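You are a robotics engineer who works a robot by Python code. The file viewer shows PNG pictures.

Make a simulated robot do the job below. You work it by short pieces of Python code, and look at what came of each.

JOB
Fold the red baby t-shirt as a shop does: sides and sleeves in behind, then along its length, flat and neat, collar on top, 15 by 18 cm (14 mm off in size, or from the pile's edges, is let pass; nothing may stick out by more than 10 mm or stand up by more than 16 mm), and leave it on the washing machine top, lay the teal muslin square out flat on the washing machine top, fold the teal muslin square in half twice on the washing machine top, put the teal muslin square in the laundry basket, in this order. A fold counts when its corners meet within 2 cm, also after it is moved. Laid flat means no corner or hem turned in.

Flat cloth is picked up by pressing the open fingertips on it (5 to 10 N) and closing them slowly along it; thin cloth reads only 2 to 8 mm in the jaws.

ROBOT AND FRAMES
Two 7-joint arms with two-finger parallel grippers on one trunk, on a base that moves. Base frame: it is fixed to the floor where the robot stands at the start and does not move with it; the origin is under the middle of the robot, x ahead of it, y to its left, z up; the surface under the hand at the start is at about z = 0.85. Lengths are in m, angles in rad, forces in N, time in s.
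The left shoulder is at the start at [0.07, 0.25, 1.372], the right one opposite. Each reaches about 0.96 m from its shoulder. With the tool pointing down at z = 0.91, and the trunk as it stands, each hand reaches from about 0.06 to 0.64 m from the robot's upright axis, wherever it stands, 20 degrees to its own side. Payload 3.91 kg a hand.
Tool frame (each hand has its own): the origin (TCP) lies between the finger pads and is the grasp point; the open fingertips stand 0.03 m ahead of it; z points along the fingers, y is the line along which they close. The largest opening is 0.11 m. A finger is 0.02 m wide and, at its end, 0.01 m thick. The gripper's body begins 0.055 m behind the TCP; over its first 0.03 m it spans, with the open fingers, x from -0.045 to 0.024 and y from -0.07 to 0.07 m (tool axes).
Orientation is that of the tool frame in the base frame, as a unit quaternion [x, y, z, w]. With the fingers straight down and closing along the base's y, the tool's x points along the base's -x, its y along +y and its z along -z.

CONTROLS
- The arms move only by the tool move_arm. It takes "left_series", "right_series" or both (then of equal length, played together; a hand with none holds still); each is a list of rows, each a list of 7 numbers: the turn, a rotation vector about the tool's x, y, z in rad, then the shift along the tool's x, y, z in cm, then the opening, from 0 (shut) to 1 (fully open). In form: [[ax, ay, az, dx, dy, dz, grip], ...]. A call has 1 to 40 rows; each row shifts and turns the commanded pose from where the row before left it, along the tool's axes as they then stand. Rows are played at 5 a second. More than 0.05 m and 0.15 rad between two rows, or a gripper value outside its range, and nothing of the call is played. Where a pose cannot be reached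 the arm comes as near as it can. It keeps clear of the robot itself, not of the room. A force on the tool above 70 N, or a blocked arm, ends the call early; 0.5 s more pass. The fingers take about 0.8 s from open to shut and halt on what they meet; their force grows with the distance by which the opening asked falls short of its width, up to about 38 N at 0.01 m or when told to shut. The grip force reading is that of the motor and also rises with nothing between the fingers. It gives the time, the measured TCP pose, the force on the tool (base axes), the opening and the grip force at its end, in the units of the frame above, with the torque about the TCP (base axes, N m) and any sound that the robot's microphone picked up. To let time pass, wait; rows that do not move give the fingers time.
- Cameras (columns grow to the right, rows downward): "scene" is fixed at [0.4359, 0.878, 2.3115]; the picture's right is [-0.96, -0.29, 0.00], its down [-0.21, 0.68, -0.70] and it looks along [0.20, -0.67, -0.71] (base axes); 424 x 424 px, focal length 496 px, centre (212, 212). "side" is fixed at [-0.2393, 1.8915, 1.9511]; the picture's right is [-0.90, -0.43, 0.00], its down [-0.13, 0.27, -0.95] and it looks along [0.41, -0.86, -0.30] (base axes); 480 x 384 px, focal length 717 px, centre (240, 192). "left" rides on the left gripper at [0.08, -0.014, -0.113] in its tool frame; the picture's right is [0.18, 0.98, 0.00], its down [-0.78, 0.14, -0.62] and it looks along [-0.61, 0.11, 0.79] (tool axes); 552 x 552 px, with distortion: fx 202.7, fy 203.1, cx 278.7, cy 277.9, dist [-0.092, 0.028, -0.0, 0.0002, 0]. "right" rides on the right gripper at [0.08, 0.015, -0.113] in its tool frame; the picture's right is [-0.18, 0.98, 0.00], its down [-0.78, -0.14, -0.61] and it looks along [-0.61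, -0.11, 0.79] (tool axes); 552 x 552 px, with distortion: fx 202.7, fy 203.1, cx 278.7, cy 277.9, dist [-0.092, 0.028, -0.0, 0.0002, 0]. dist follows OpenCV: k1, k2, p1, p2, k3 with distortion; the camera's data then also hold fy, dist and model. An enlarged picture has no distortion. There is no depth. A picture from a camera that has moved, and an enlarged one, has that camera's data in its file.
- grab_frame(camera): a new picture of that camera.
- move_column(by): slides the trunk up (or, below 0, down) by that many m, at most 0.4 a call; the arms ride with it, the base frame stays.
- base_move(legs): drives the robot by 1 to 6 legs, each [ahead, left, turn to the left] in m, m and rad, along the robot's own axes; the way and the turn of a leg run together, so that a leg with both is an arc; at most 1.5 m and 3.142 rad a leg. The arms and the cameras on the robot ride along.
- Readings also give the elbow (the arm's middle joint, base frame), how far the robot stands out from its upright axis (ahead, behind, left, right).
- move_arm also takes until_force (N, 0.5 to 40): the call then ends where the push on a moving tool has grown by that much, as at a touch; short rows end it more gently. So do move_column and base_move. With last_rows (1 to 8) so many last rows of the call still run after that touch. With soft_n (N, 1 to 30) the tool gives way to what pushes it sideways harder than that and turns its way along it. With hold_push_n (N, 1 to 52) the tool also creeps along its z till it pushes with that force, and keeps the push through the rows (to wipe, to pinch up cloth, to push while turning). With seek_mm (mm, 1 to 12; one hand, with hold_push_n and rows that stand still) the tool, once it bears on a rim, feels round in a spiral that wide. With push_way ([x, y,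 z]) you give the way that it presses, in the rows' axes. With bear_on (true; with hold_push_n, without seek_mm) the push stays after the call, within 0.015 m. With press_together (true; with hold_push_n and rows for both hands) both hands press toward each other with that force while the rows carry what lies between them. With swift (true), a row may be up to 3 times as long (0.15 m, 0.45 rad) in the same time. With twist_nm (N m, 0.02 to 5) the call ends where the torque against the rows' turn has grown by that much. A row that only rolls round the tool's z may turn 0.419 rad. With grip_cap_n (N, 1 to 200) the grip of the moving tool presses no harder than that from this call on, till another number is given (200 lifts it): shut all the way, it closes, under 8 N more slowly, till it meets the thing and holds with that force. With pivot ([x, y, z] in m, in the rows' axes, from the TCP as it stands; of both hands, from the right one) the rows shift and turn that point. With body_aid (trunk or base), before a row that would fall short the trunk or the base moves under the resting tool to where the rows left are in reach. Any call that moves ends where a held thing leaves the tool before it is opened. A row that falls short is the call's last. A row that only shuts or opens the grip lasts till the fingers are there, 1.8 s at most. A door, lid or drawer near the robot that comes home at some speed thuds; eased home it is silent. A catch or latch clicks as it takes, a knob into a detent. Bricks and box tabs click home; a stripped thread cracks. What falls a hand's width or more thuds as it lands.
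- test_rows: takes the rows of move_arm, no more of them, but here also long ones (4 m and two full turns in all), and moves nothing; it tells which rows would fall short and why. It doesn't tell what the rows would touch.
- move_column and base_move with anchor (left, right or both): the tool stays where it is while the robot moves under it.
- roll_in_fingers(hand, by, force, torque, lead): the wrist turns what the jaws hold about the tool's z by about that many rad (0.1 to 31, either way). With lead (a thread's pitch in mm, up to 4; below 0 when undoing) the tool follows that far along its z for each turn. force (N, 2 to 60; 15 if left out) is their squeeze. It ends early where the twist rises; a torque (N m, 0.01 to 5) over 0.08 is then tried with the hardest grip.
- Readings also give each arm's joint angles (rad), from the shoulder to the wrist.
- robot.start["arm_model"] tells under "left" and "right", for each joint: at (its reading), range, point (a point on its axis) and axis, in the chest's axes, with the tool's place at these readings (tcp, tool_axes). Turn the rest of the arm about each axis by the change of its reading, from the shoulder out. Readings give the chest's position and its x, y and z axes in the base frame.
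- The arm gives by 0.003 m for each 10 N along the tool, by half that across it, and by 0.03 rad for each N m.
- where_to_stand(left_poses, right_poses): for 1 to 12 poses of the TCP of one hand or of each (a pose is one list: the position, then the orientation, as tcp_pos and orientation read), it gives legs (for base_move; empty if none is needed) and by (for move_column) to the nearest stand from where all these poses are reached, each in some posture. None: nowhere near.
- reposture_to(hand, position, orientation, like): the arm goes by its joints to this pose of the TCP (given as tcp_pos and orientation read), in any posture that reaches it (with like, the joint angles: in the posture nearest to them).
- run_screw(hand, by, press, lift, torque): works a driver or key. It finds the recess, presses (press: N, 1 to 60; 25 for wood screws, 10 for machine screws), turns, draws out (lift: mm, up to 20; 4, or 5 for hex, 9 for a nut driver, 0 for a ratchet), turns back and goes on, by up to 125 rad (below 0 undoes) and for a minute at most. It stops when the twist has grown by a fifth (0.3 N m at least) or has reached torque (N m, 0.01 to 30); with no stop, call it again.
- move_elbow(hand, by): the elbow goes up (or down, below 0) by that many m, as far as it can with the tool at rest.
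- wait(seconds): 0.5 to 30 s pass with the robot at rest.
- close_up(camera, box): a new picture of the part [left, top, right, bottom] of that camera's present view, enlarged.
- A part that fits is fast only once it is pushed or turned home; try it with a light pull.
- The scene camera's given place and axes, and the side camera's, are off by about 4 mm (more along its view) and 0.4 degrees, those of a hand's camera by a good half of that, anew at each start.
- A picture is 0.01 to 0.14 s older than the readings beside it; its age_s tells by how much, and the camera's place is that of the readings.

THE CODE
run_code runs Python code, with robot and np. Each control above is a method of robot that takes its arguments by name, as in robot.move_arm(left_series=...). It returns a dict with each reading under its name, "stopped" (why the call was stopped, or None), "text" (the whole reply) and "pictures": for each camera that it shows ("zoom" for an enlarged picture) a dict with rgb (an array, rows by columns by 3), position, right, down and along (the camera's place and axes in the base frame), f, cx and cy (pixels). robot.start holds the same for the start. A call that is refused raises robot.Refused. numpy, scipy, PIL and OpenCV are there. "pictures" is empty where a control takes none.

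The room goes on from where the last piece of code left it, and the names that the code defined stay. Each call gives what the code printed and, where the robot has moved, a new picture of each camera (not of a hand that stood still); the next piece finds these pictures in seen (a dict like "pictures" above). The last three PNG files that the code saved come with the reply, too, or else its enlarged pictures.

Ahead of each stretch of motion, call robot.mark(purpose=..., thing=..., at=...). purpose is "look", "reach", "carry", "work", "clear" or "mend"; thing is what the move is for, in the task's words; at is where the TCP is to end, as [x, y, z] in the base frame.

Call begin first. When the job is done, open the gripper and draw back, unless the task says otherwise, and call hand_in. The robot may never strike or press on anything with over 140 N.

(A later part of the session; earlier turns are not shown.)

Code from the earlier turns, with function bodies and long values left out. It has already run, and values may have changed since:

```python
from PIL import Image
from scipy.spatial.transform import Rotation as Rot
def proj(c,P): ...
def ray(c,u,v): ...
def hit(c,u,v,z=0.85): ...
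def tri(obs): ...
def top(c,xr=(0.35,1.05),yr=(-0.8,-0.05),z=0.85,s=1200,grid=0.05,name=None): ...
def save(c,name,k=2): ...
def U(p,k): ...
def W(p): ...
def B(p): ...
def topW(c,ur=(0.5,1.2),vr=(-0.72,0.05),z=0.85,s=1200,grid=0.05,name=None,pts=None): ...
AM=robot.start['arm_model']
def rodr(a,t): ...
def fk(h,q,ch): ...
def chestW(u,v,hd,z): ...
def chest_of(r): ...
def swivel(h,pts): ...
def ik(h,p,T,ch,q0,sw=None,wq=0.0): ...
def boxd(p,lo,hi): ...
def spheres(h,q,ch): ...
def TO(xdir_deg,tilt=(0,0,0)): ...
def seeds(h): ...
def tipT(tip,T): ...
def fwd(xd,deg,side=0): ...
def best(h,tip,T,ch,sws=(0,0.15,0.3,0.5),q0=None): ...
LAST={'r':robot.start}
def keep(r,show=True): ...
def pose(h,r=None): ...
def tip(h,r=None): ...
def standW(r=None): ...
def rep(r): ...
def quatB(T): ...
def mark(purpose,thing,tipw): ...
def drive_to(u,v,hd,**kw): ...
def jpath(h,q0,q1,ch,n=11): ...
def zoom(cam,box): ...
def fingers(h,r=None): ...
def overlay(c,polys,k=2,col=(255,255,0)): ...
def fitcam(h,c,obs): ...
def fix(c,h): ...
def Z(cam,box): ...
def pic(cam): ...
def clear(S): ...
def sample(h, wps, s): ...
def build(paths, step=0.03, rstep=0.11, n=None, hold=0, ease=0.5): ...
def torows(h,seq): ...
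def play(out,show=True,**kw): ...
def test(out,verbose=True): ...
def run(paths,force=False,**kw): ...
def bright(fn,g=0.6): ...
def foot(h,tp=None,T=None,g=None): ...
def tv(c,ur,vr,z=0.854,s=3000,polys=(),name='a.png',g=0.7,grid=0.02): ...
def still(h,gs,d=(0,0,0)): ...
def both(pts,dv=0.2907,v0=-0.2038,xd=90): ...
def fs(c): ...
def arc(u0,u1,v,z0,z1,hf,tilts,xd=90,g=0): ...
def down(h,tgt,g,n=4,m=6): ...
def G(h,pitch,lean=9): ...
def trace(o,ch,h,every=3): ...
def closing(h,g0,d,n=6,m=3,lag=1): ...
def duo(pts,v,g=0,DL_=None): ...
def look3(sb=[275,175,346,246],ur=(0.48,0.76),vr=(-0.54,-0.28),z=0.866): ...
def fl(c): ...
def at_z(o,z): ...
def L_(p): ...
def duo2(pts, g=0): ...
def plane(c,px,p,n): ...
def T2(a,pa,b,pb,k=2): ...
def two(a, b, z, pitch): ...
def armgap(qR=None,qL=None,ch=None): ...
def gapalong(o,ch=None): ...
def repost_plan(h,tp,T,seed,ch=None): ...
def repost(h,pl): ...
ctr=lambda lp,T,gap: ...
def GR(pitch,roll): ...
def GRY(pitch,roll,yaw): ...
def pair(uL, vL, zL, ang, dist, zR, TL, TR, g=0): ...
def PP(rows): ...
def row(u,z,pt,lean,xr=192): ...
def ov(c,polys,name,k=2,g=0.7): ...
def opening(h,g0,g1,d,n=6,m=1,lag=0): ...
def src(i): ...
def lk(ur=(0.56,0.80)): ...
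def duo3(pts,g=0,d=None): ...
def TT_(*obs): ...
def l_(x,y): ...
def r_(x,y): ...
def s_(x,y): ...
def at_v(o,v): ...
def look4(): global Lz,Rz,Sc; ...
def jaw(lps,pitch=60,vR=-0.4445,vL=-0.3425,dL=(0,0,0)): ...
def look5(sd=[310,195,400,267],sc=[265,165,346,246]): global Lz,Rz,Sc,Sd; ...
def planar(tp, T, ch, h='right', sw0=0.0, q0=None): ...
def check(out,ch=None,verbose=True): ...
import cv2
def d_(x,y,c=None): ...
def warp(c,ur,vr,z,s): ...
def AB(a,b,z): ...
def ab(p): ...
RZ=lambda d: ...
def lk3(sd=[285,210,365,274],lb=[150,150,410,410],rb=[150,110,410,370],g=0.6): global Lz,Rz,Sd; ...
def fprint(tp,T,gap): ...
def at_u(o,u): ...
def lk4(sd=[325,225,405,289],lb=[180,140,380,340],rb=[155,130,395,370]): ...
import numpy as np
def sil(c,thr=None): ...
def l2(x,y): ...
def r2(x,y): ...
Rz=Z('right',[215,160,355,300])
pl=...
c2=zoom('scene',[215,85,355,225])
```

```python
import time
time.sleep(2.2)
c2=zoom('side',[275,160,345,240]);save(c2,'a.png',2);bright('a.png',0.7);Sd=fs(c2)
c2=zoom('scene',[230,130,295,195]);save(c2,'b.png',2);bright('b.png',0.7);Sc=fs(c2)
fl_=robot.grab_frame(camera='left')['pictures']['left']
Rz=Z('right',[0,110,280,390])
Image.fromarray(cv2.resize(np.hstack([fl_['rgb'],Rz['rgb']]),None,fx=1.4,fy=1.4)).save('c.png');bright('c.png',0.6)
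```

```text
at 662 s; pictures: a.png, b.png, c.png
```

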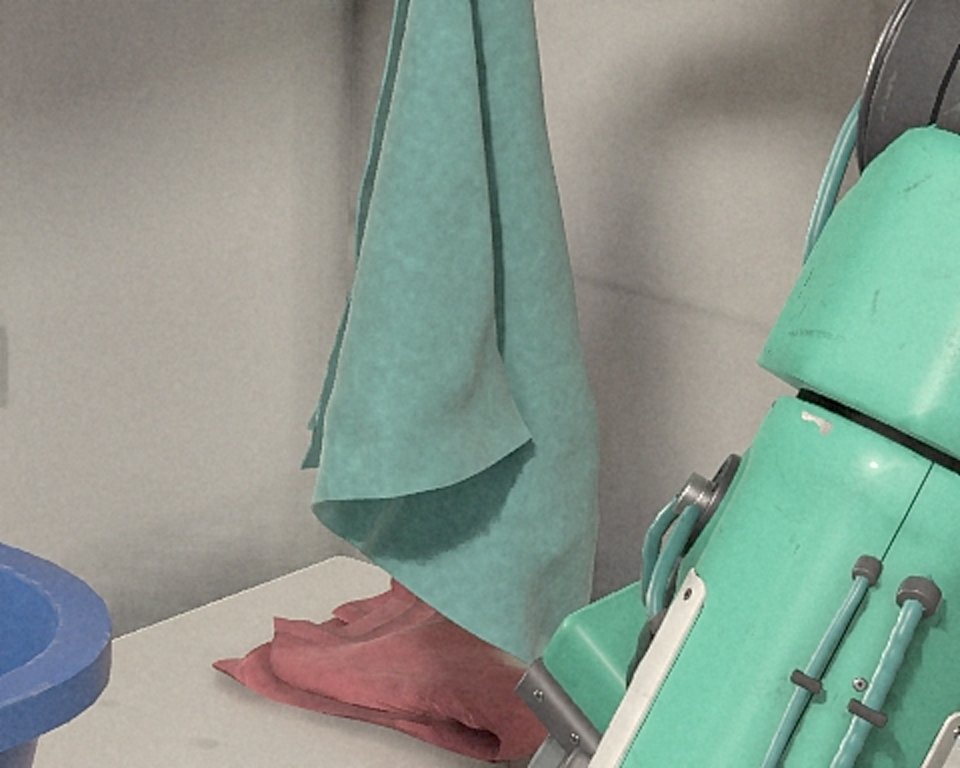

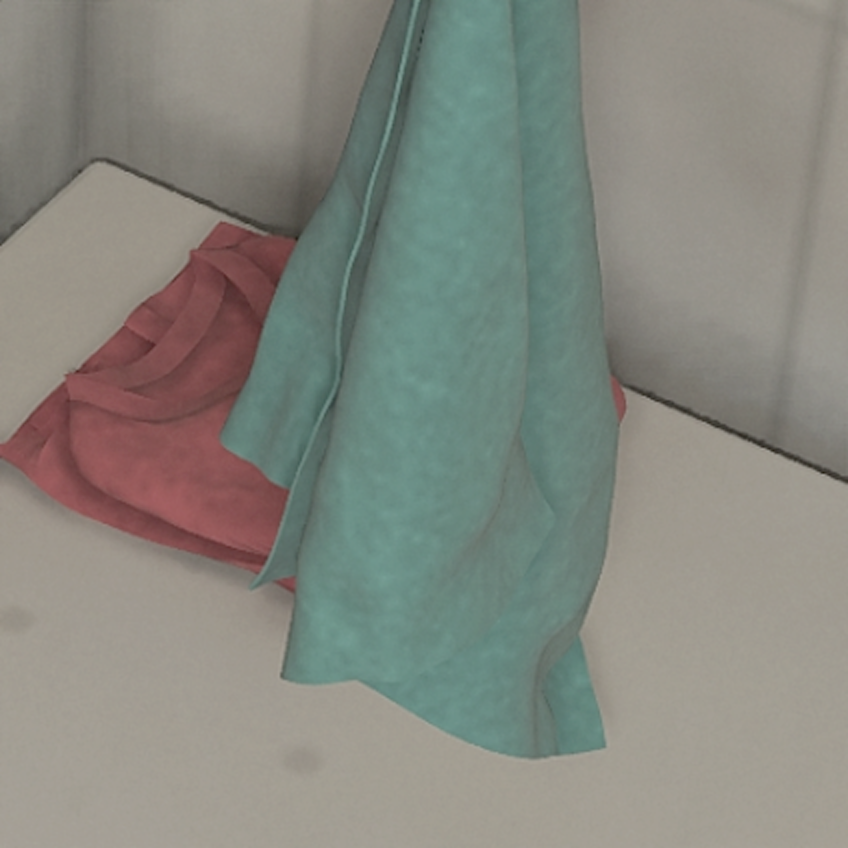

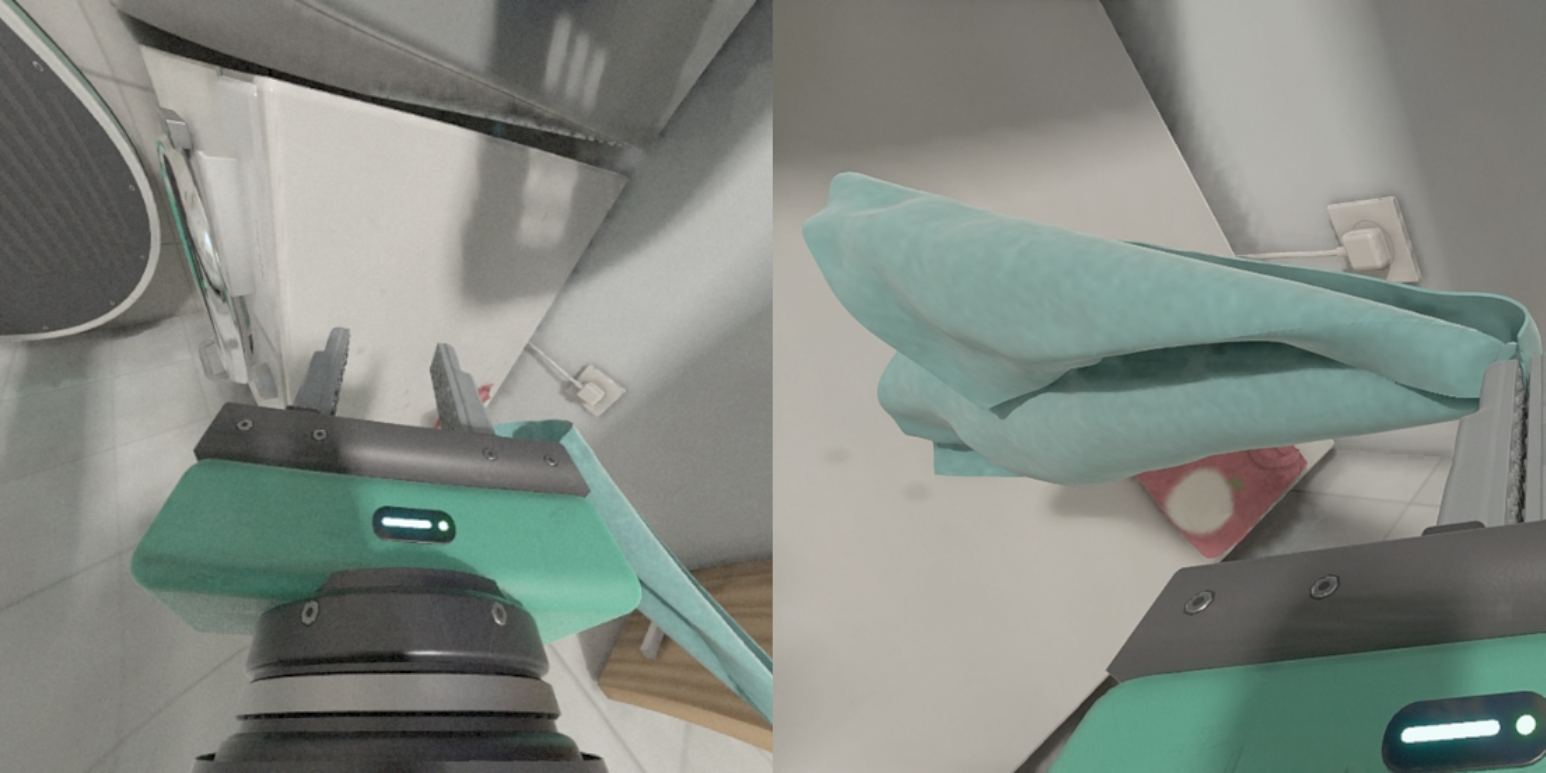

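```python
print('B',TT_(d_(533,440),s_(553,517),r_(1001,418)),TT_(d_(533,440),r_(1001,418)),TT_(s_(553,517),r_(1001,418)))
print('D',TT_(d_(302,467),s_(250,588)))
print('C',TT_(s_(606,745),r_(934,475)))
print('foldL',TT_(d_(312,508),s_(281,678),r_(846,174)))
print('edge up 1',TT_(d_(499,352),s_(521,430)),TT_(d_(499,352),r_(1100,360)))
print('A',tip('right'))
# edge B -> fold, by epipolar matching on the right picture
cB=zoom('side',[295,195,325,225]);save(cB,'a.png',2);bright('a.png',0.7)
cR=Z('right',[20,165,150,295]);save(cR,'b.png',2);bright('b.png',0.6)
cS=zoom('scene',[250,155,280,185]);save(cS,'c.png',2);bright('c.png',0.7)
```

```text
B (array([ 0.7722, -0.3281,  1.0619]), array([2.6, 3.9, 1.8])) (array([ 0.7721, -0.3291,  1.0643]), array([0.3, 0.3])) (array([ 0.7755, -0.3324,  1.0525]), array([0.4, 0.4]))
D (array([ 0.8266, -0.2482,  1.0589]), array([1.7, 1.7]))
C (array([ 0.7685, -0.3732,  0.9333]), array([0.3, 0.3]))
foldL (array([ 0.8001, -0.2259,  1.0531]), array([1.2, 2.5, 2.7]))
edge up 1 (array([ 0.7735, -0.305 ,  1.1062]), array([1.3, 1.3])) (array([ 0.7988, -0.3231,  1.1   ]), array([10., 10.]))
A [ 0.7863 -0.3212  1.3382]
at 662 s; pictures: a.png, b.png, c.png
```

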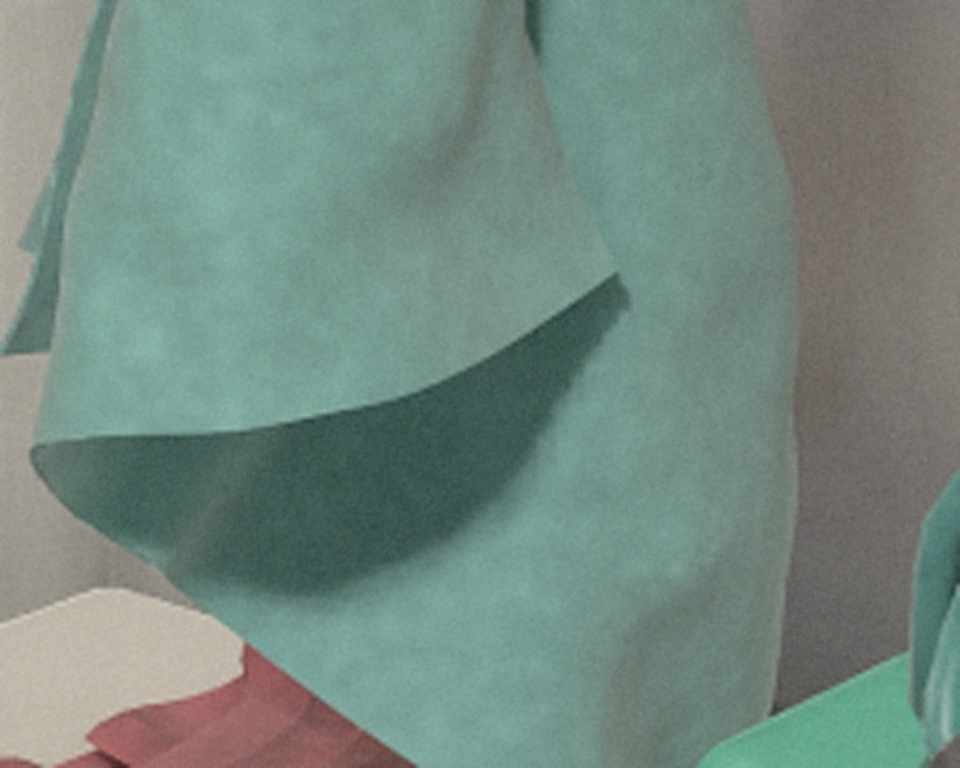

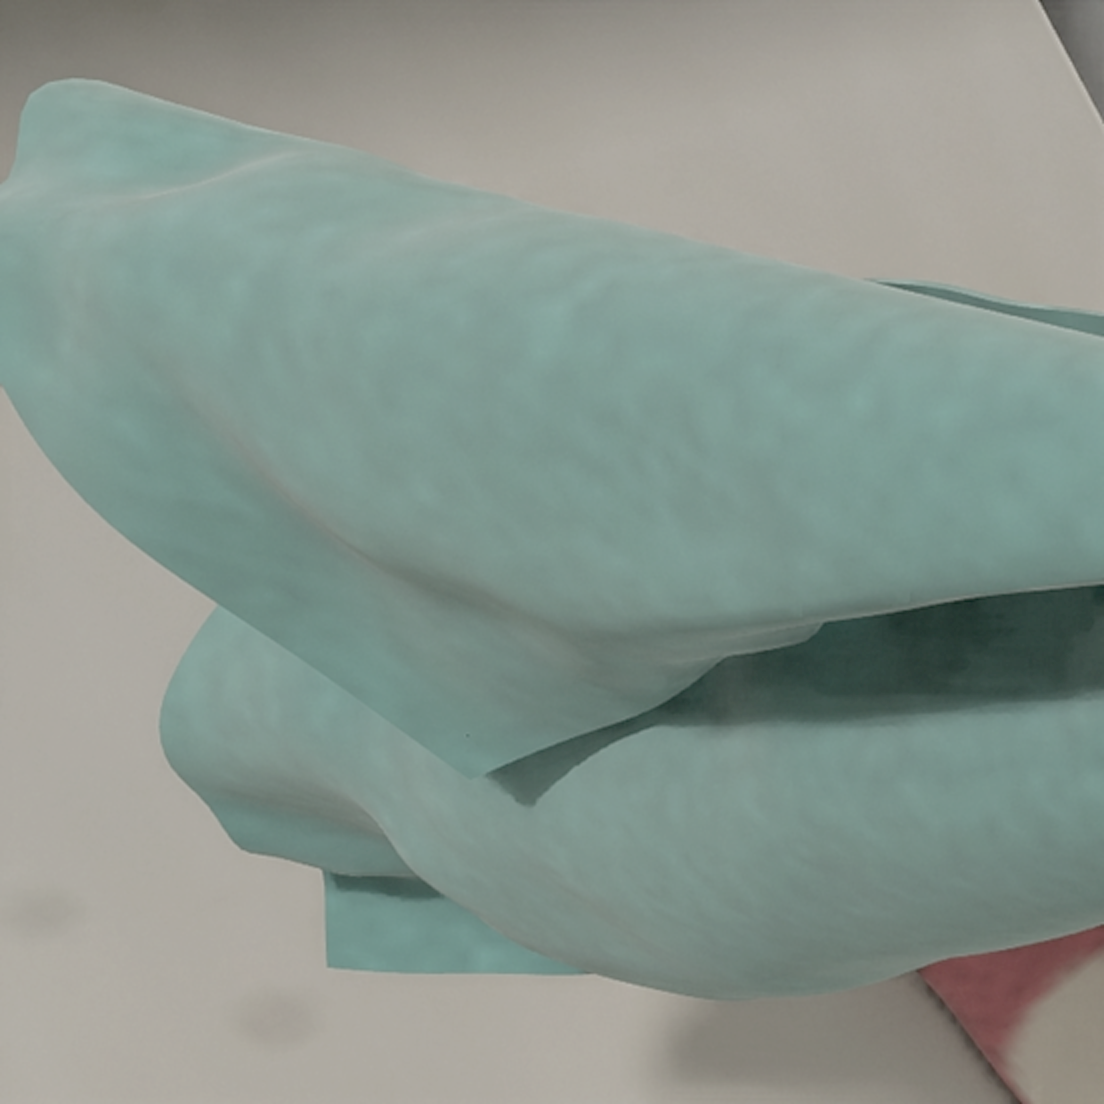

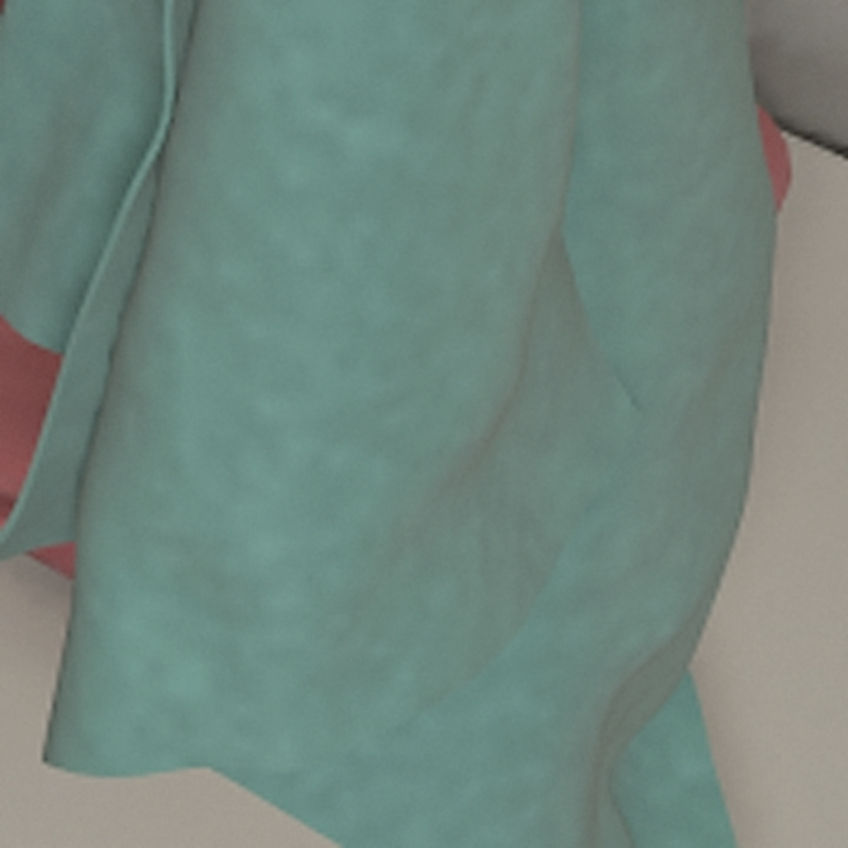

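```python
print('rear lobe',TT_(d_(308,428),s_(220,440)))
def epi(o1,c2,pts,k=2):
    # intersect ray o1 with the curve pts in picture c2
    pts=np.array(pts,float);best=None
    for i in range(len(pts)-1):
        for a in np.linspace(0,1,30):
            p=pts[i]*(1-a)+pts[i+1]*a;P,e=tri([o1,(c2,*U(p,k))])
            if best is None or e[0]<best[1]: best=(W(P).round(4),e[0],p.round())
    return best
hemD=[(250,588),(268,565),(285,510),(310,440),(335,385),(340,320),(350,260),(372,190),(392,110),(415,0)]
for p in [(302,467),(313,435),(330,380),(345,310),(358,240),(375,140),(395,20)]: print(p,epi(d_(*p),Sc,hemD))
print('Dbottom',epi(d_(318,466),Sc,[(250,588),(295,577)]),epi(s_(295,577),Sd,[(302,467),(318,466),(360,462)]))
edgeB=[(533,440),(500,461),(460,481),(420,492),(380,498),(340,499),(315,502)]
for p in [(470,777),(400,730),(300,660),(200,595),(100,515),(20,420)]: print(p,epi((cR,*U(p,2)),Sd,edgeB))
edgeB2=[(533,440),(517,405),(499,352),(492,250),(485,130),(472,0)]
for p in [(560,745),(650,712),(720,660),(810,640)]: print(p,epi((cR,*U(p,2)),Sd,edgeB2))
c2=zoom('scene',[252,95,292,135]);save(c2,'a.png',2);bright('a.png',0.7)
c3=Z('right',[215,185,305,275]);save(c3,'b.png',2);bright('b.png',0.6)
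c4=zoom('scene',[238,145,268,180]);save(c4,'c.png',2);bright('c.png',0.7)
```

```text
rear lobe (array([ 0.8764, -0.31  ,  1.0486]), array([1.7, 1.7]))
(302, 467) (array([ 0.8285, -0.2529,  1.0579]), 4.4044010901277995e-05, array([258., 578.]))
(313, 435) (array([ 0.8252, -0.2552,  1.0716]), 1.2923169372860226e-05, array([275., 542.]))
(330, 380) (array([ 0.8236, -0.2629,  1.0932]), 4.6826845213752884e-05, array([298., 474.]))
(345, 310) (array([ 0.815 , -0.261 ,  1.1248]), 1.785672413601404e-05, array([326., 404.]))
(358, 240) (array([ 0.819 , -0.2728,  1.1503]), 4.029512689399165e-05, array([342., 308.]))
(375, 140) (array([ 0.8142, -0.2756,  1.1919]), 0.00010031324411395735, array([371., 192.]))
(395, 20) (array([ 0.8107, -0.2816,  1.2403]), 0.0001353864098738222, array([405.,  46.]))
Dbottom (array([ 0.8211, -0.2541,  1.0598]), 8.937012824892212e-05, array([283., 580.])) (array([ 0.8187, -0.2573,  1.06  ]), 3.543856571441237e-05, array([328., 465.]))
(470, 777) (array([ 0.7683, -0.3222,  1.0663]), 7.761247811322366e-05, array([531., 441.]))
(400, 730) (array([ 0.7663, -0.3121,  1.0658]), 3.1608999064689586e-05, array([518., 449.]))
(300, 660) (array([ 0.7639, -0.2984,  1.0652]), 3.140962953085419e-05, array([501., 460.]))
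(200, 595) (array([ 0.7608, -0.2862,  1.066 ]), 6.20706459638328e-05, array([488., 467.]))
(100, 515) (array([ 0.7595, -0.2735,  1.0657]), 4.9559512170951074e-05, array([470., 476.]))
(20, 420) (array([ 0.7611, -0.2609,  1.0649]), 7.019854353838583e-05, array([446., 485.]))
(560, 745) (array([ 0.775 , -0.3203,  1.0821]), 5.170362061747483e-05, array([516., 401.]))
(650, 712) (array([ 0.7811, -0.318 ,  1.0989]), 7.378030667203365e-05, array([501., 359.]))
(720, 660) (array([ 0.7773, -0.307 ,  1.136 ]), 4.491319564631577e-05, array([494., 278.]))
(810, 640) (array([ 0.7778, -0.3045,  1.1584]), 7.671030700531153e-05, array([491., 225.]))
at 662 s; pictures: a.png, b.png, c.png
```

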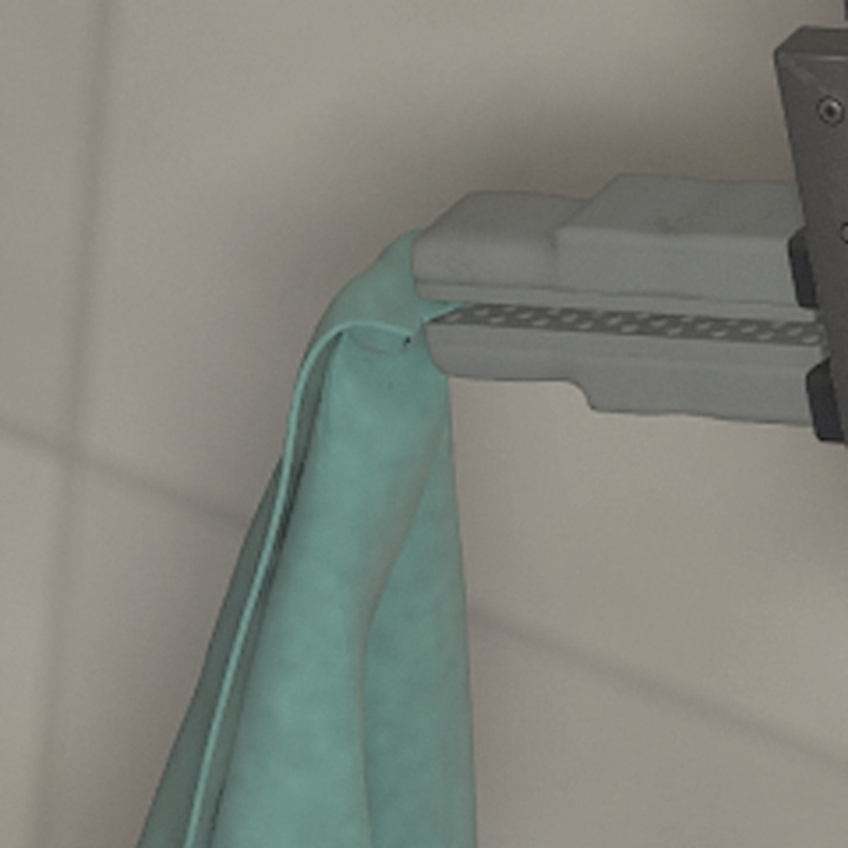

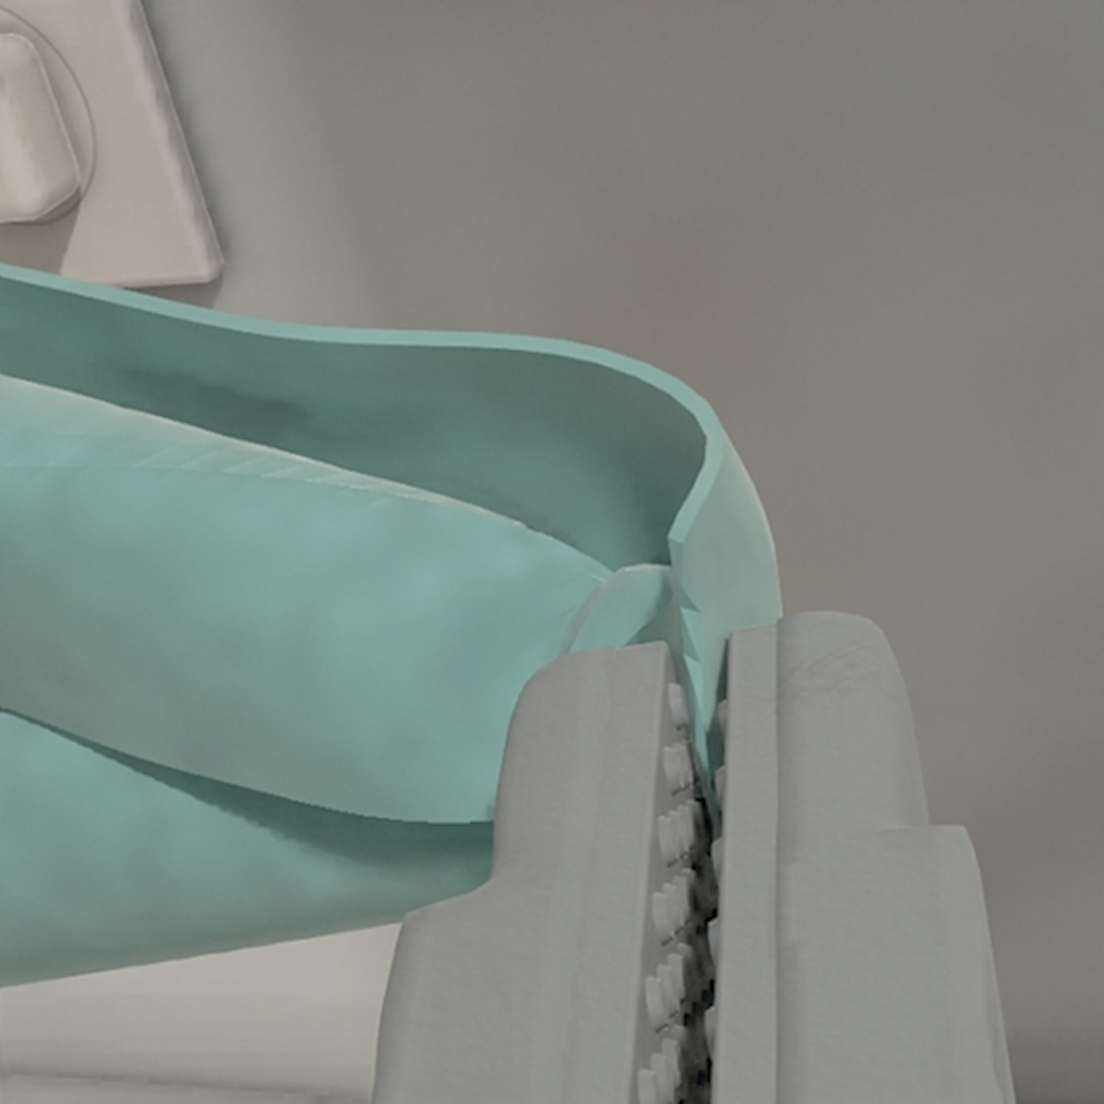

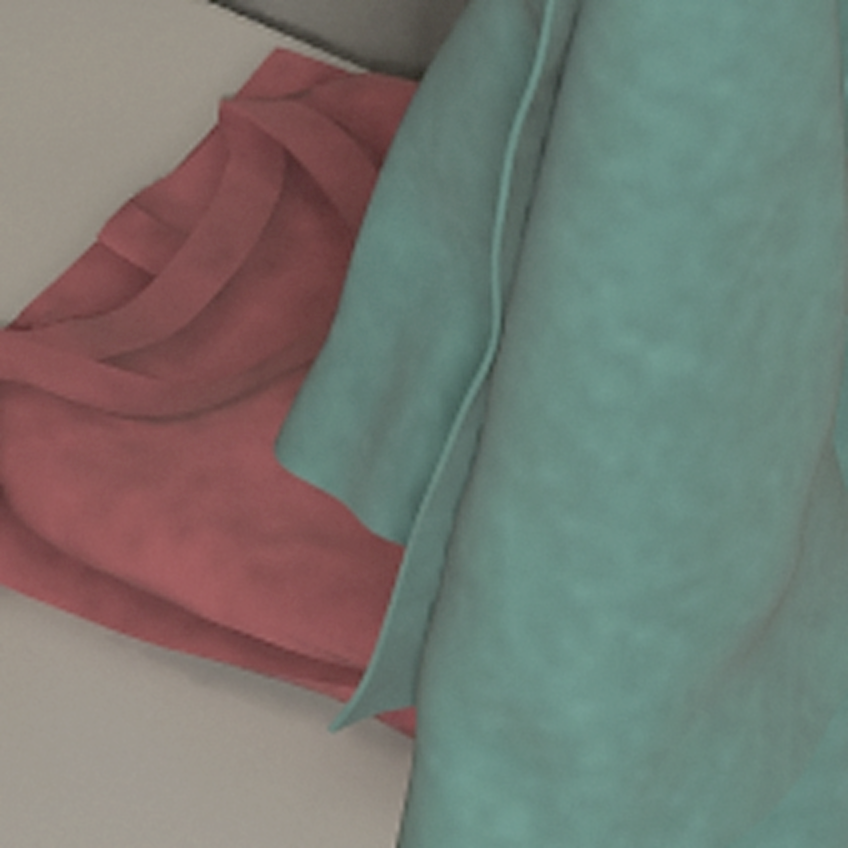

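```python
TLg=RZ(-35)@fwd(180,62)
pl={'right':[((0.795,-0.325,1.335),fwd(135,72),0),((0.80,-0.33,1.33),fwd(180,72),0)],
    'left':[(L_((0.615,-0.18,1.02)),Rot.from_matrix(pose('left')[1]).__mul__(Rot.from_rotvec(0.5*Rot.from_matrix(pose('left')[1].T@TLg).as_rotvec())).as_matrix(),0.045),(L_((0.64,-0.225,1.065)),TLg,0.04)]}
o=build(pl,step=0.03,rstep=0.11);print(check(o),test(o));trace(o,chest_of(LAST['r']),'left',5);trace(o,chest_of(LAST['r']),'right',5)
```

```text
chk right 18 err 0.0000 marg [1.77 0.32 1.79 0.15 2.5  0.17 1.21] end sw 0.81 {'wall': -0.055}
 chk left 18 err 0.0000 marg [1.04 0.6  1.54 0.11 2.8  0.44 2.53] end sw 0.09 {}
  test: every row is in reach
False True
left [ 0.594 -0.143  0.969] [ 0.17  0.52 -1.02  2.37 -0.05 -1.56 -0.48] e0.000 elb [0.34 0.22 1.02]
left [ 0.6   -0.171  0.995] [ 0.11  0.46 -0.92  2.4  -0.01 -1.46 -0.3 ] e0.000 elb [0.32 0.19 1.01]
left [ 0.612 -0.204  1.028] [ 0.    0.35 -0.81  2.4  -0.01 -1.29 -0.08] e0.000 elb [0.28 0.16 0.99]
left [ 0.628 -0.23   1.054] [-0.09  0.23 -0.74  2.38 -0.05 -1.13  0.1 ] e0.000 elb [0.25 0.11 0.98]
right [ 0.787 -0.321  1.338] [ 0.61 -0.08 -0.45  2.36 -0.36 -1.79  1.79] e0.000 elb [ 0.53 -0.42  1.05]
right [ 0.792 -0.323  1.337] [ 0.68  0.06 -0.53  2.35 -0.26 -1.82  1.54] e0.000 elb [ 0.55 -0.48  1.07]
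right [ 0.797 -0.326  1.334] [ 0.78  0.24 -0.63  2.34 -0.12 -1.84  1.21] e0.000 elb [ 0.57 -0.55  1.1 ]
right [ 0.799 -0.329  1.331] [ 0.88  0.37 -0.74  2.34 -0.02 -1.83  0.93] e0.000 elb [ 0.59 -0.59  1.14]
at 662 s; pictures: scene, side
```

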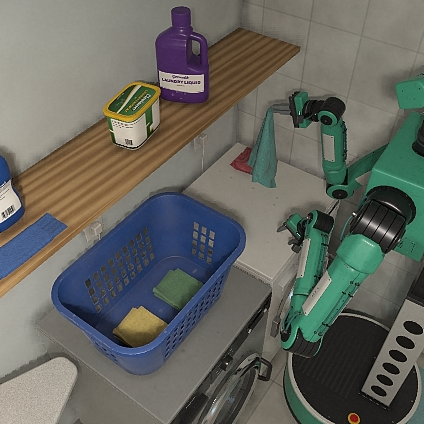

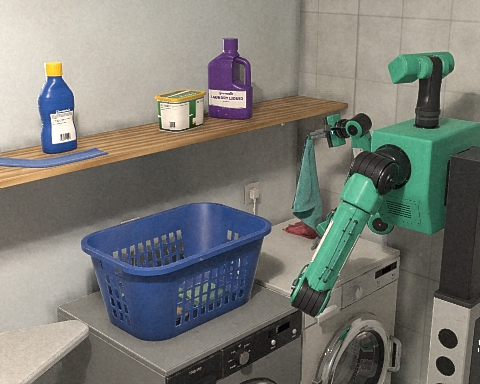

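```python
q=np.array(LAST['r']['right_joint angles']);q[6]-=np.pi/2
plr=repost_plan('right',(0.79,-0.322,1.335),fwd(180,72),q)
mark('work','teal muslin square',(0.79,-0.322,1.335))
r=repost('right',plr)
time.sleep(2)
c2=zoom('side',[265,125,365,245]);save(c2,'a.png',2);bright('a.png',0.7);Sd=fs(c2)
c2=zoom('scene',[225,100,320,195]);save(c2,'b.png',2);bright('b.png',0.7);Sc=fs(c2)
```

```text
[ 0.6  -0.09 -0.44  2.36 -0.36 -1.76  0.25] e 0.0 sw 0.18 {'wall': 0.081, 'shelf': 0.123, 'basket': 0.332, 'top': 0.126, 'back': 0.393}
[[ 0.783 -0.32   1.34 ]
 [ 0.784 -0.321  1.339]
 [ 0.785 -0.321  1.339]
 [ 0.786 -0.321  1.338]
 [ 0.787 -0.321  1.337]
 [ 0.788 -0.322  1.336]
 [ 0.789 -0.322  1.336]
 [ 0.79  -0.322  1.335]]
Traceback (most recent call last):
  File "code301", line 4, in <module>
    r=repost('right',plr)
  File "code103", line 4, in repost
    return keep(robot.reposture_to(hand=h,position=[float(x) for x in B(p)],orientation=[float(x) for x in Rot.from_matrix(RW@T).as_quat()],like=[float(x) for x in q]))
                ~~~~~~~~~~~~~~~~~~^^^^^^^^^^^^^^^^^^^^^^^^^^^^^^^^^^^^^^^^^^^^^^^^^^^^^^^^^^^^^^^^^^^^^^^^^^^^^^^^^^^^^^^^^^^^^^^^^^^^^^^^^^^^^^^^^^^^^^^^^^^^^^^^^^^^^
Refused: it found no way there; nothing moved
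at 662 s; pictures: scene, side
```

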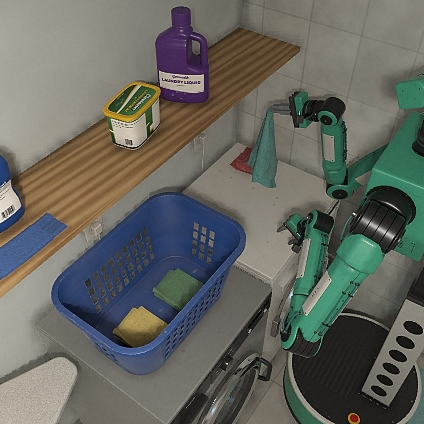

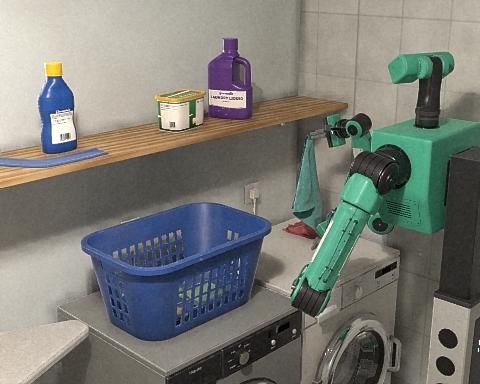

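```python
done=False
for tp,pf in (((0.80,-0.322,1.32),84),((0.81,-0.322,1.30),90)):
    q=np.array(LAST['r']['right_joint angles']);q[6]-=np.pi/2
    plr=repost_plan('right',tp,fwd(180,pf),q)
    mark('work','teal muslin square',tp)
    try:
        r=repost('right',plr);done=True;break
    except robot.Refused as e: print(e)
if done:
    time.sleep(2)
    c2=zoom('side',[265,125,365,245]);save(c2,'a.png',2);bright('a.png',0.7);Sd=fs(c2)
    c2=zoom('scene',[225,100,320,195]);save(c2,'b.png',2);bright('b.png',0.7);Sc=fs(c2)
```

```text
[ 0.45  0.02 -0.5   2.36 -0.44 -1.43  0.38] e 0.0 sw 0.23 {'wall': 0.081, 'shelf': 0.122, 'basket': 0.319, 'top': 0.111, 'back': 0.392}
[[ 0.783 -0.32   1.34 ]
 [ 0.787 -0.322  1.338]
 [ 0.79  -0.323  1.335]
 [ 0.793 -0.323  1.332]
 [ 0.795 -0.324  1.329]
 [ 0.797 -0.323  1.326]
 [ 0.799 -0.323  1.323]
 [ 0.8   -0.322  1.32 ]]
t 664.6 stopped stopped (right hand): the arm was blocked (forearm on something outside); the commanded pose is now the measured one stand [ 0.2102 -0.2249  0.0236  1.368 ]
  left tip [ 0.593  -0.1391  0.9662] z [ 0.57 -0.14 -0.81] x [ 0.08  0.99 -0.11] F [0.3 0.1 0.5] gap 0.0502 gf 0.0
     q [ 0.18  0.53 -1.04  2.38 -0.06 -1.58 -0.5 ] elb [0.34  0.216 1.021] sw 0.58 {}
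  right tip [ 0.7662 -0.2338  1.3506] z [ 0.97  0.15 -0.2 ] x [-0.24  0.32 -0.92] F [-0.2 -2.7 -0.6] gap 0.0026 gf 38.0
     q [ 1.3   0.41 -1.23  2.35  0.12 -1.82  1.64] elb [ 0.65  -0.604  1.275] sw 1.25 {'wall': -0.052}
at 668 s; pictures: scene, right, side, a.png, b.png
```

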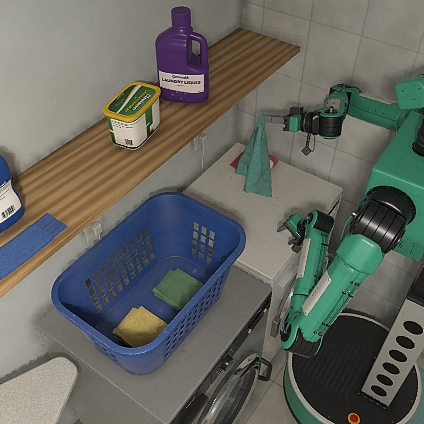

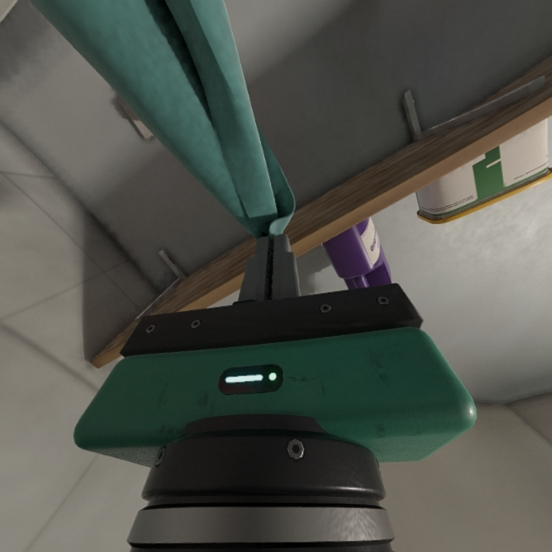

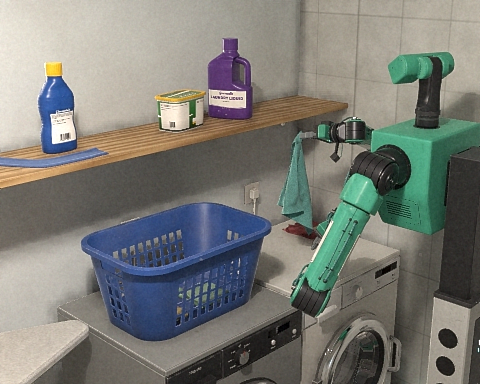

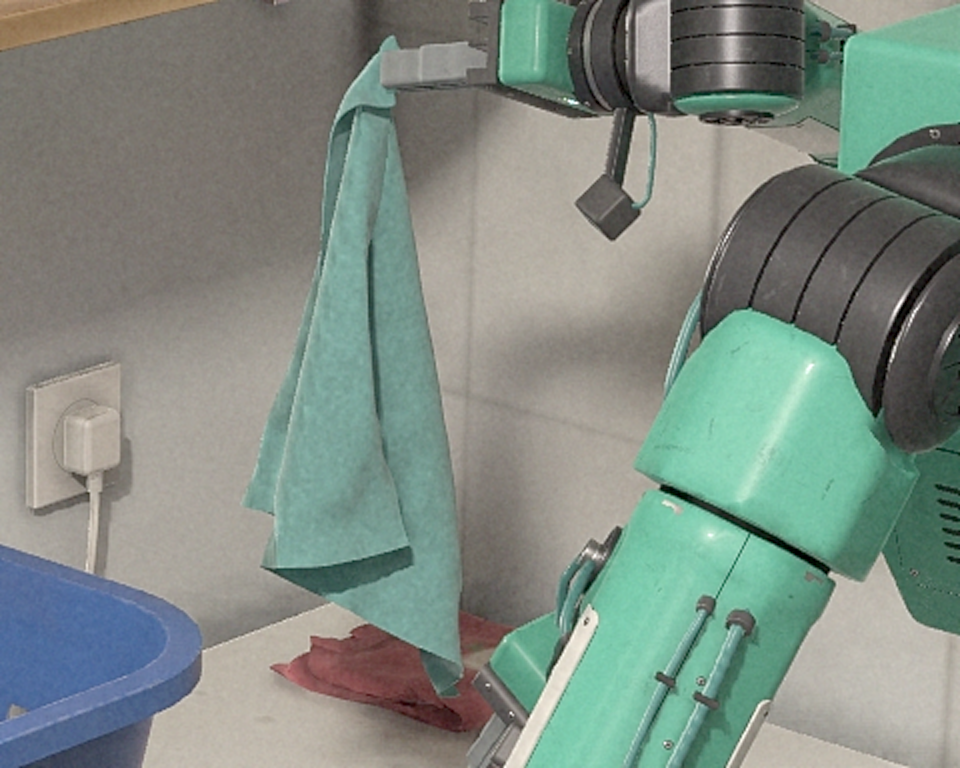

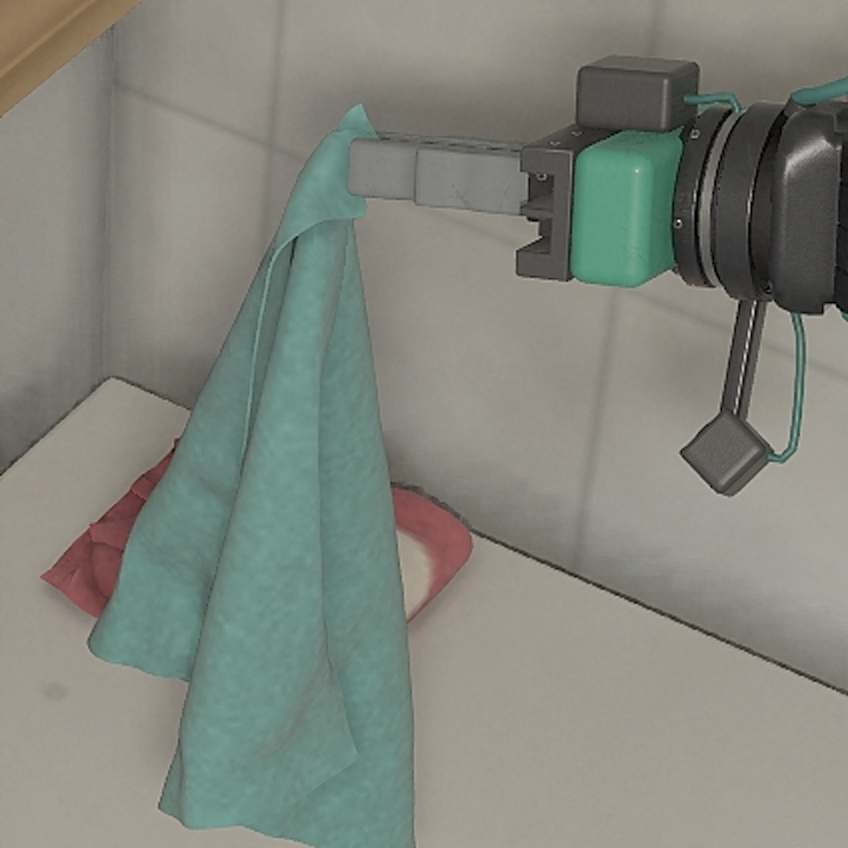

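```python
print(LAST['r']['text'])
ch=chest_of(LAST['r']);q=np.array(LAST['r']['right_joint angles']);p,T=pose('right')
for sw in (1.25,1.1,0.9,0.7,0.5,0.3):
    for _ in range(3): q,e=ik('right',p,T,ch,q,sw=sw)
    print(sw,q.round(2),fk('right',q,ch)[2][3].round(3),{k:round(v,3) for k,v in clear(spheres('right',q,ch)).items() if v<0.1})
```

```text
t: 664.6
left_tcp_pos: [0.5006, -0.3151, 0.9905]
left_orientation: [0.787, 0.534, 0.121, 0.284]
left_wrist_force: [0.3, 0.0, 0.5]
left_moment: [0.01, 0.07, -0.03]
left_finger_gap: 0.0502
left_grip_force: 0.0
left_joint angles: [0.178, 0.527, -1.04, 2.377, -0.063, -1.58, -0.496]
left_elbow: [0.392, 0.0939, 1.021]
right_tcp_pos: [0.6194, -0.4654, 1.3567]
right_orientation: [0.206, 0.748, 0.059, 0.628]
right_wrist_force: [-1.1, -2.5, -0.6]
right_moment: [0.13, -0.06, 0.35]
right_finger_gap: 0.0026
right_grip_force: 38.0
right_joint angles: [1.302, 0.408, -1.23, 2.347, 0.115, -1.815, 1.635]
right_elbow: [0.418, -0.7832, 1.2751]
the right forearm leant on something, up to 54 N
trunk travel left (down, up): [-0.803, 0.137]
robot x, y, heading: [0.1255, -0.2811, -0.308]
stands out: [0.57, 0.29, 0.52, 0.47]
chest position: [0.1278, -0.2789, 1.368]
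chest axes: [[0.9532, -0.3024, -0.0028], [0.3024, 0.9532, -0.0007], [0.0029, -0.0002, 1.0]]
stops so far: 4
stopped (right hand): the arm was blocked (forearm on something outside); the commanded pose is now the measured one
1.25 [ 1.3   0.42 -1.23  2.34  0.12 -1.8   1.64] [ 0.649 -0.605  1.276] {'wall': -0.055}
1.1 [ 1.17  0.36 -1.11  2.34  0.04 -1.81  1.49] [ 0.64  -0.587  1.229] {'wall': -0.037}
0.9 [ 1.01  0.28 -0.97  2.34 -0.07 -1.81  1.3 ] [ 0.622 -0.554  1.171] {'wall': -0.004}
0.7 [ 0.87  0.17 -0.85  2.34 -0.18 -1.79  1.1 ] [ 0.596 -0.513  1.122] {'wall': 0.037}
0.5 [ 0.74  0.04 -0.74  2.34 -0.28 -1.74  0.91] [ 0.564 -0.466  1.083] {'wall': 0.081}
0.3 [ 0.63 -0.09 -0.65  2.34 -0.37 -1.68  0.73] [ 0.528 -0.414  1.056] {'wall': 0.081}
at 668 s; pictures: none, as the robot has not moved
```

```python
mark('mend','teal muslin square',tip('right'))
r=keep(robot.move_elbow(hand='right',by=-0.19))
print([l for l in r['text'].split('\n') if 'lean' in l or 'elbow' in l or 'sound' in l])
time.sleep(2)
c2=zoom('side',[260,125,360,245]);save(c2,'a.png',2);bright('a.png',0.7);Sd=fs(c2)
c2=zoom('scene',[215,110,305,200]);save(c2,'b.png',2);bright('b.png',0.7);Sc=fs(c2)
```

```text
t 669.9 stopped None stand [ 0.2101 -0.2248  0.0236  1.3686]
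  left tip [ 0.5924 -0.1389  0.9664] z [ 0.57 -0.14 -0.81] x [ 0.08  0.99 -0.11] F [-0.1  0.5 -0.1] gap 0.0502 gf 0.0
     q [ 0.18  0.53 -1.04  2.38 -0.06 -1.58 -0.5 ] elb [0.339 0.217 1.022] sw 0.58 {}
  right tip [ 0.7654 -0.2331  1.3512] z [ 0.97  0.15 -0.21] x [-0.25  0.32 -0.91] F [-0.3 -2.3 -0.3] gap 0.0026 gf 38.2
     q [ 0.75  0.04 -0.75  2.35 -0.27 -1.76  0.93] elb [ 0.568 -0.468  1.087] sw 0.52 {}
['left_elbow: [0.3911, 0.0947, 1.022]', 'right_elbow: [0.385, -0.6279, 1.0871]']
at 670 s; pictures: scene, side, a.png, b.png
```

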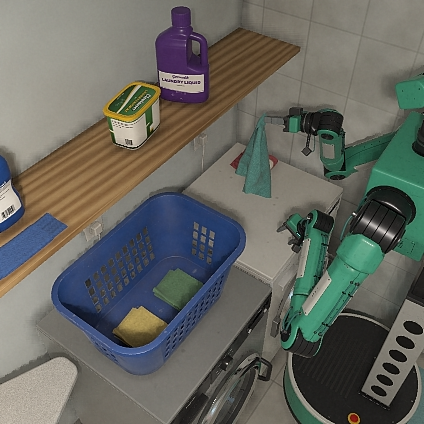

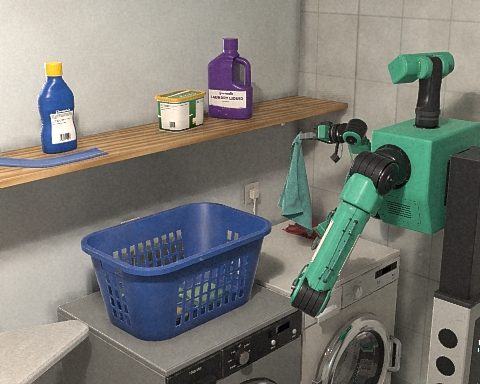

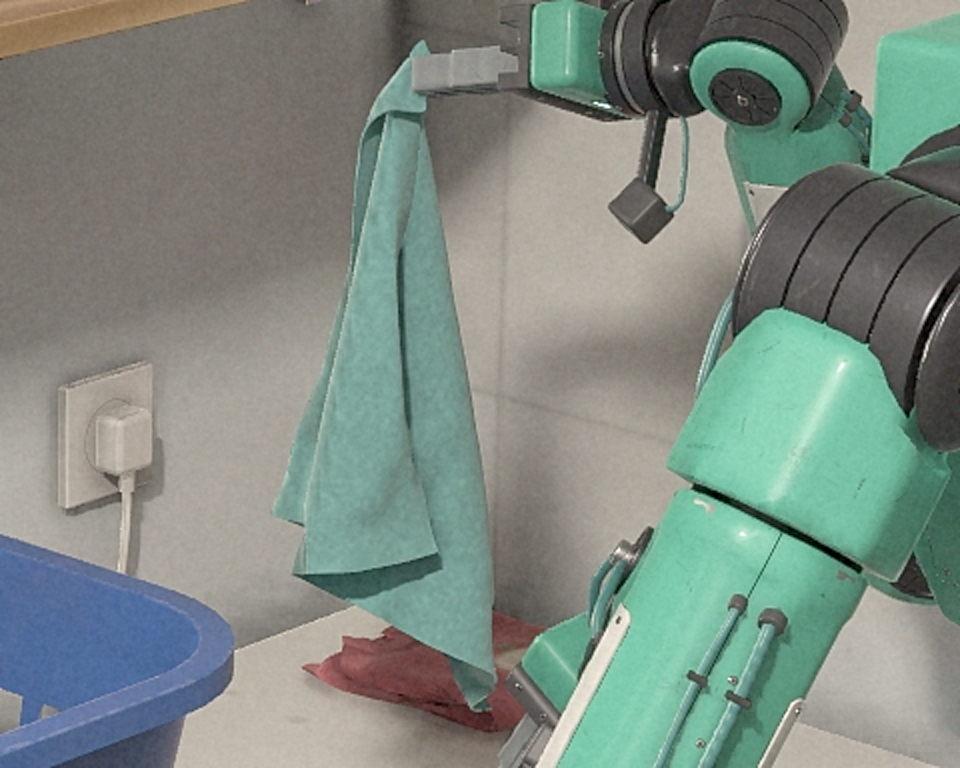

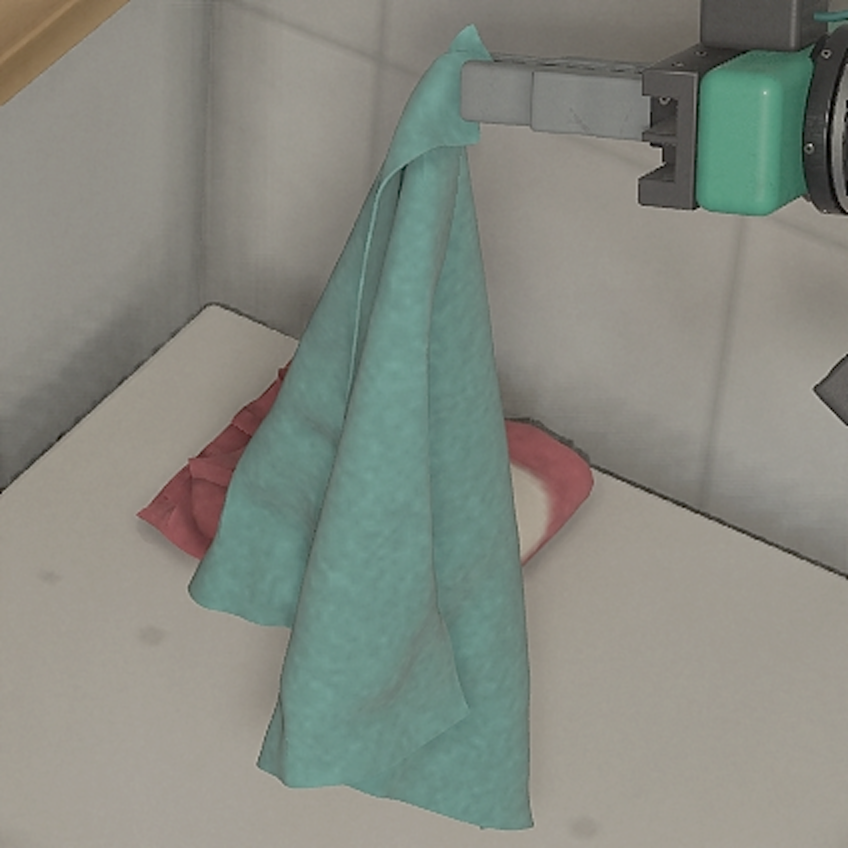

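```python
print('B',TT_(d_(439,553),s_(468,710)));print('D',TT_(d_(292,574),s_(258,765)));print('foldL',TT_(d_(303,575),s_(285,783)));print('rear',TT_(d_(273,514),s_(188,593)))
print('C?',TT_(d_(495,675),s_(533,826)),TT_(d_(475,712),s_(483,829)))
cB=zoom('side',[274,190,320,230]);save(cB,'a.png',2);bright('a.png',0.7)
cS=zoom('scene',[232,162,277,207]);save(cS,'b.png',2);bright('b.png',0.7)
fl_=robot.grab_frame(camera='left')['pictures']['left'];fr_=robot.grab_frame(camera='right')['pictures']['right']
Image.fromarray(cv2.resize(np.hstack([fl_['rgb'],fr_['rgb']]),None,fx=1.4,fy=1.4)).save('c.png');bright('c.png',0.6)
```

```text
B (array([ 0.7388, -0.2146,  1.0778]), array([1.5, 1.5]))
D (array([ 0.7938, -0.1493,  1.0678]), array([1.2, 1.2]))
foldL (array([ 0.7769, -0.1407,  1.0738]), array([0.4, 0.4]))
rear (array([ 0.8711, -0.2175,  1.0691]), array([2.3, 2.3]))
C? (array([ 0.7218, -0.2485,  0.9979]), array([1.4, 1.4])) (array([ 0.7557, -0.2723,  0.9587]), array([2., 2.]))
at 670 s; pictures: a.png, b.png, c.png
```

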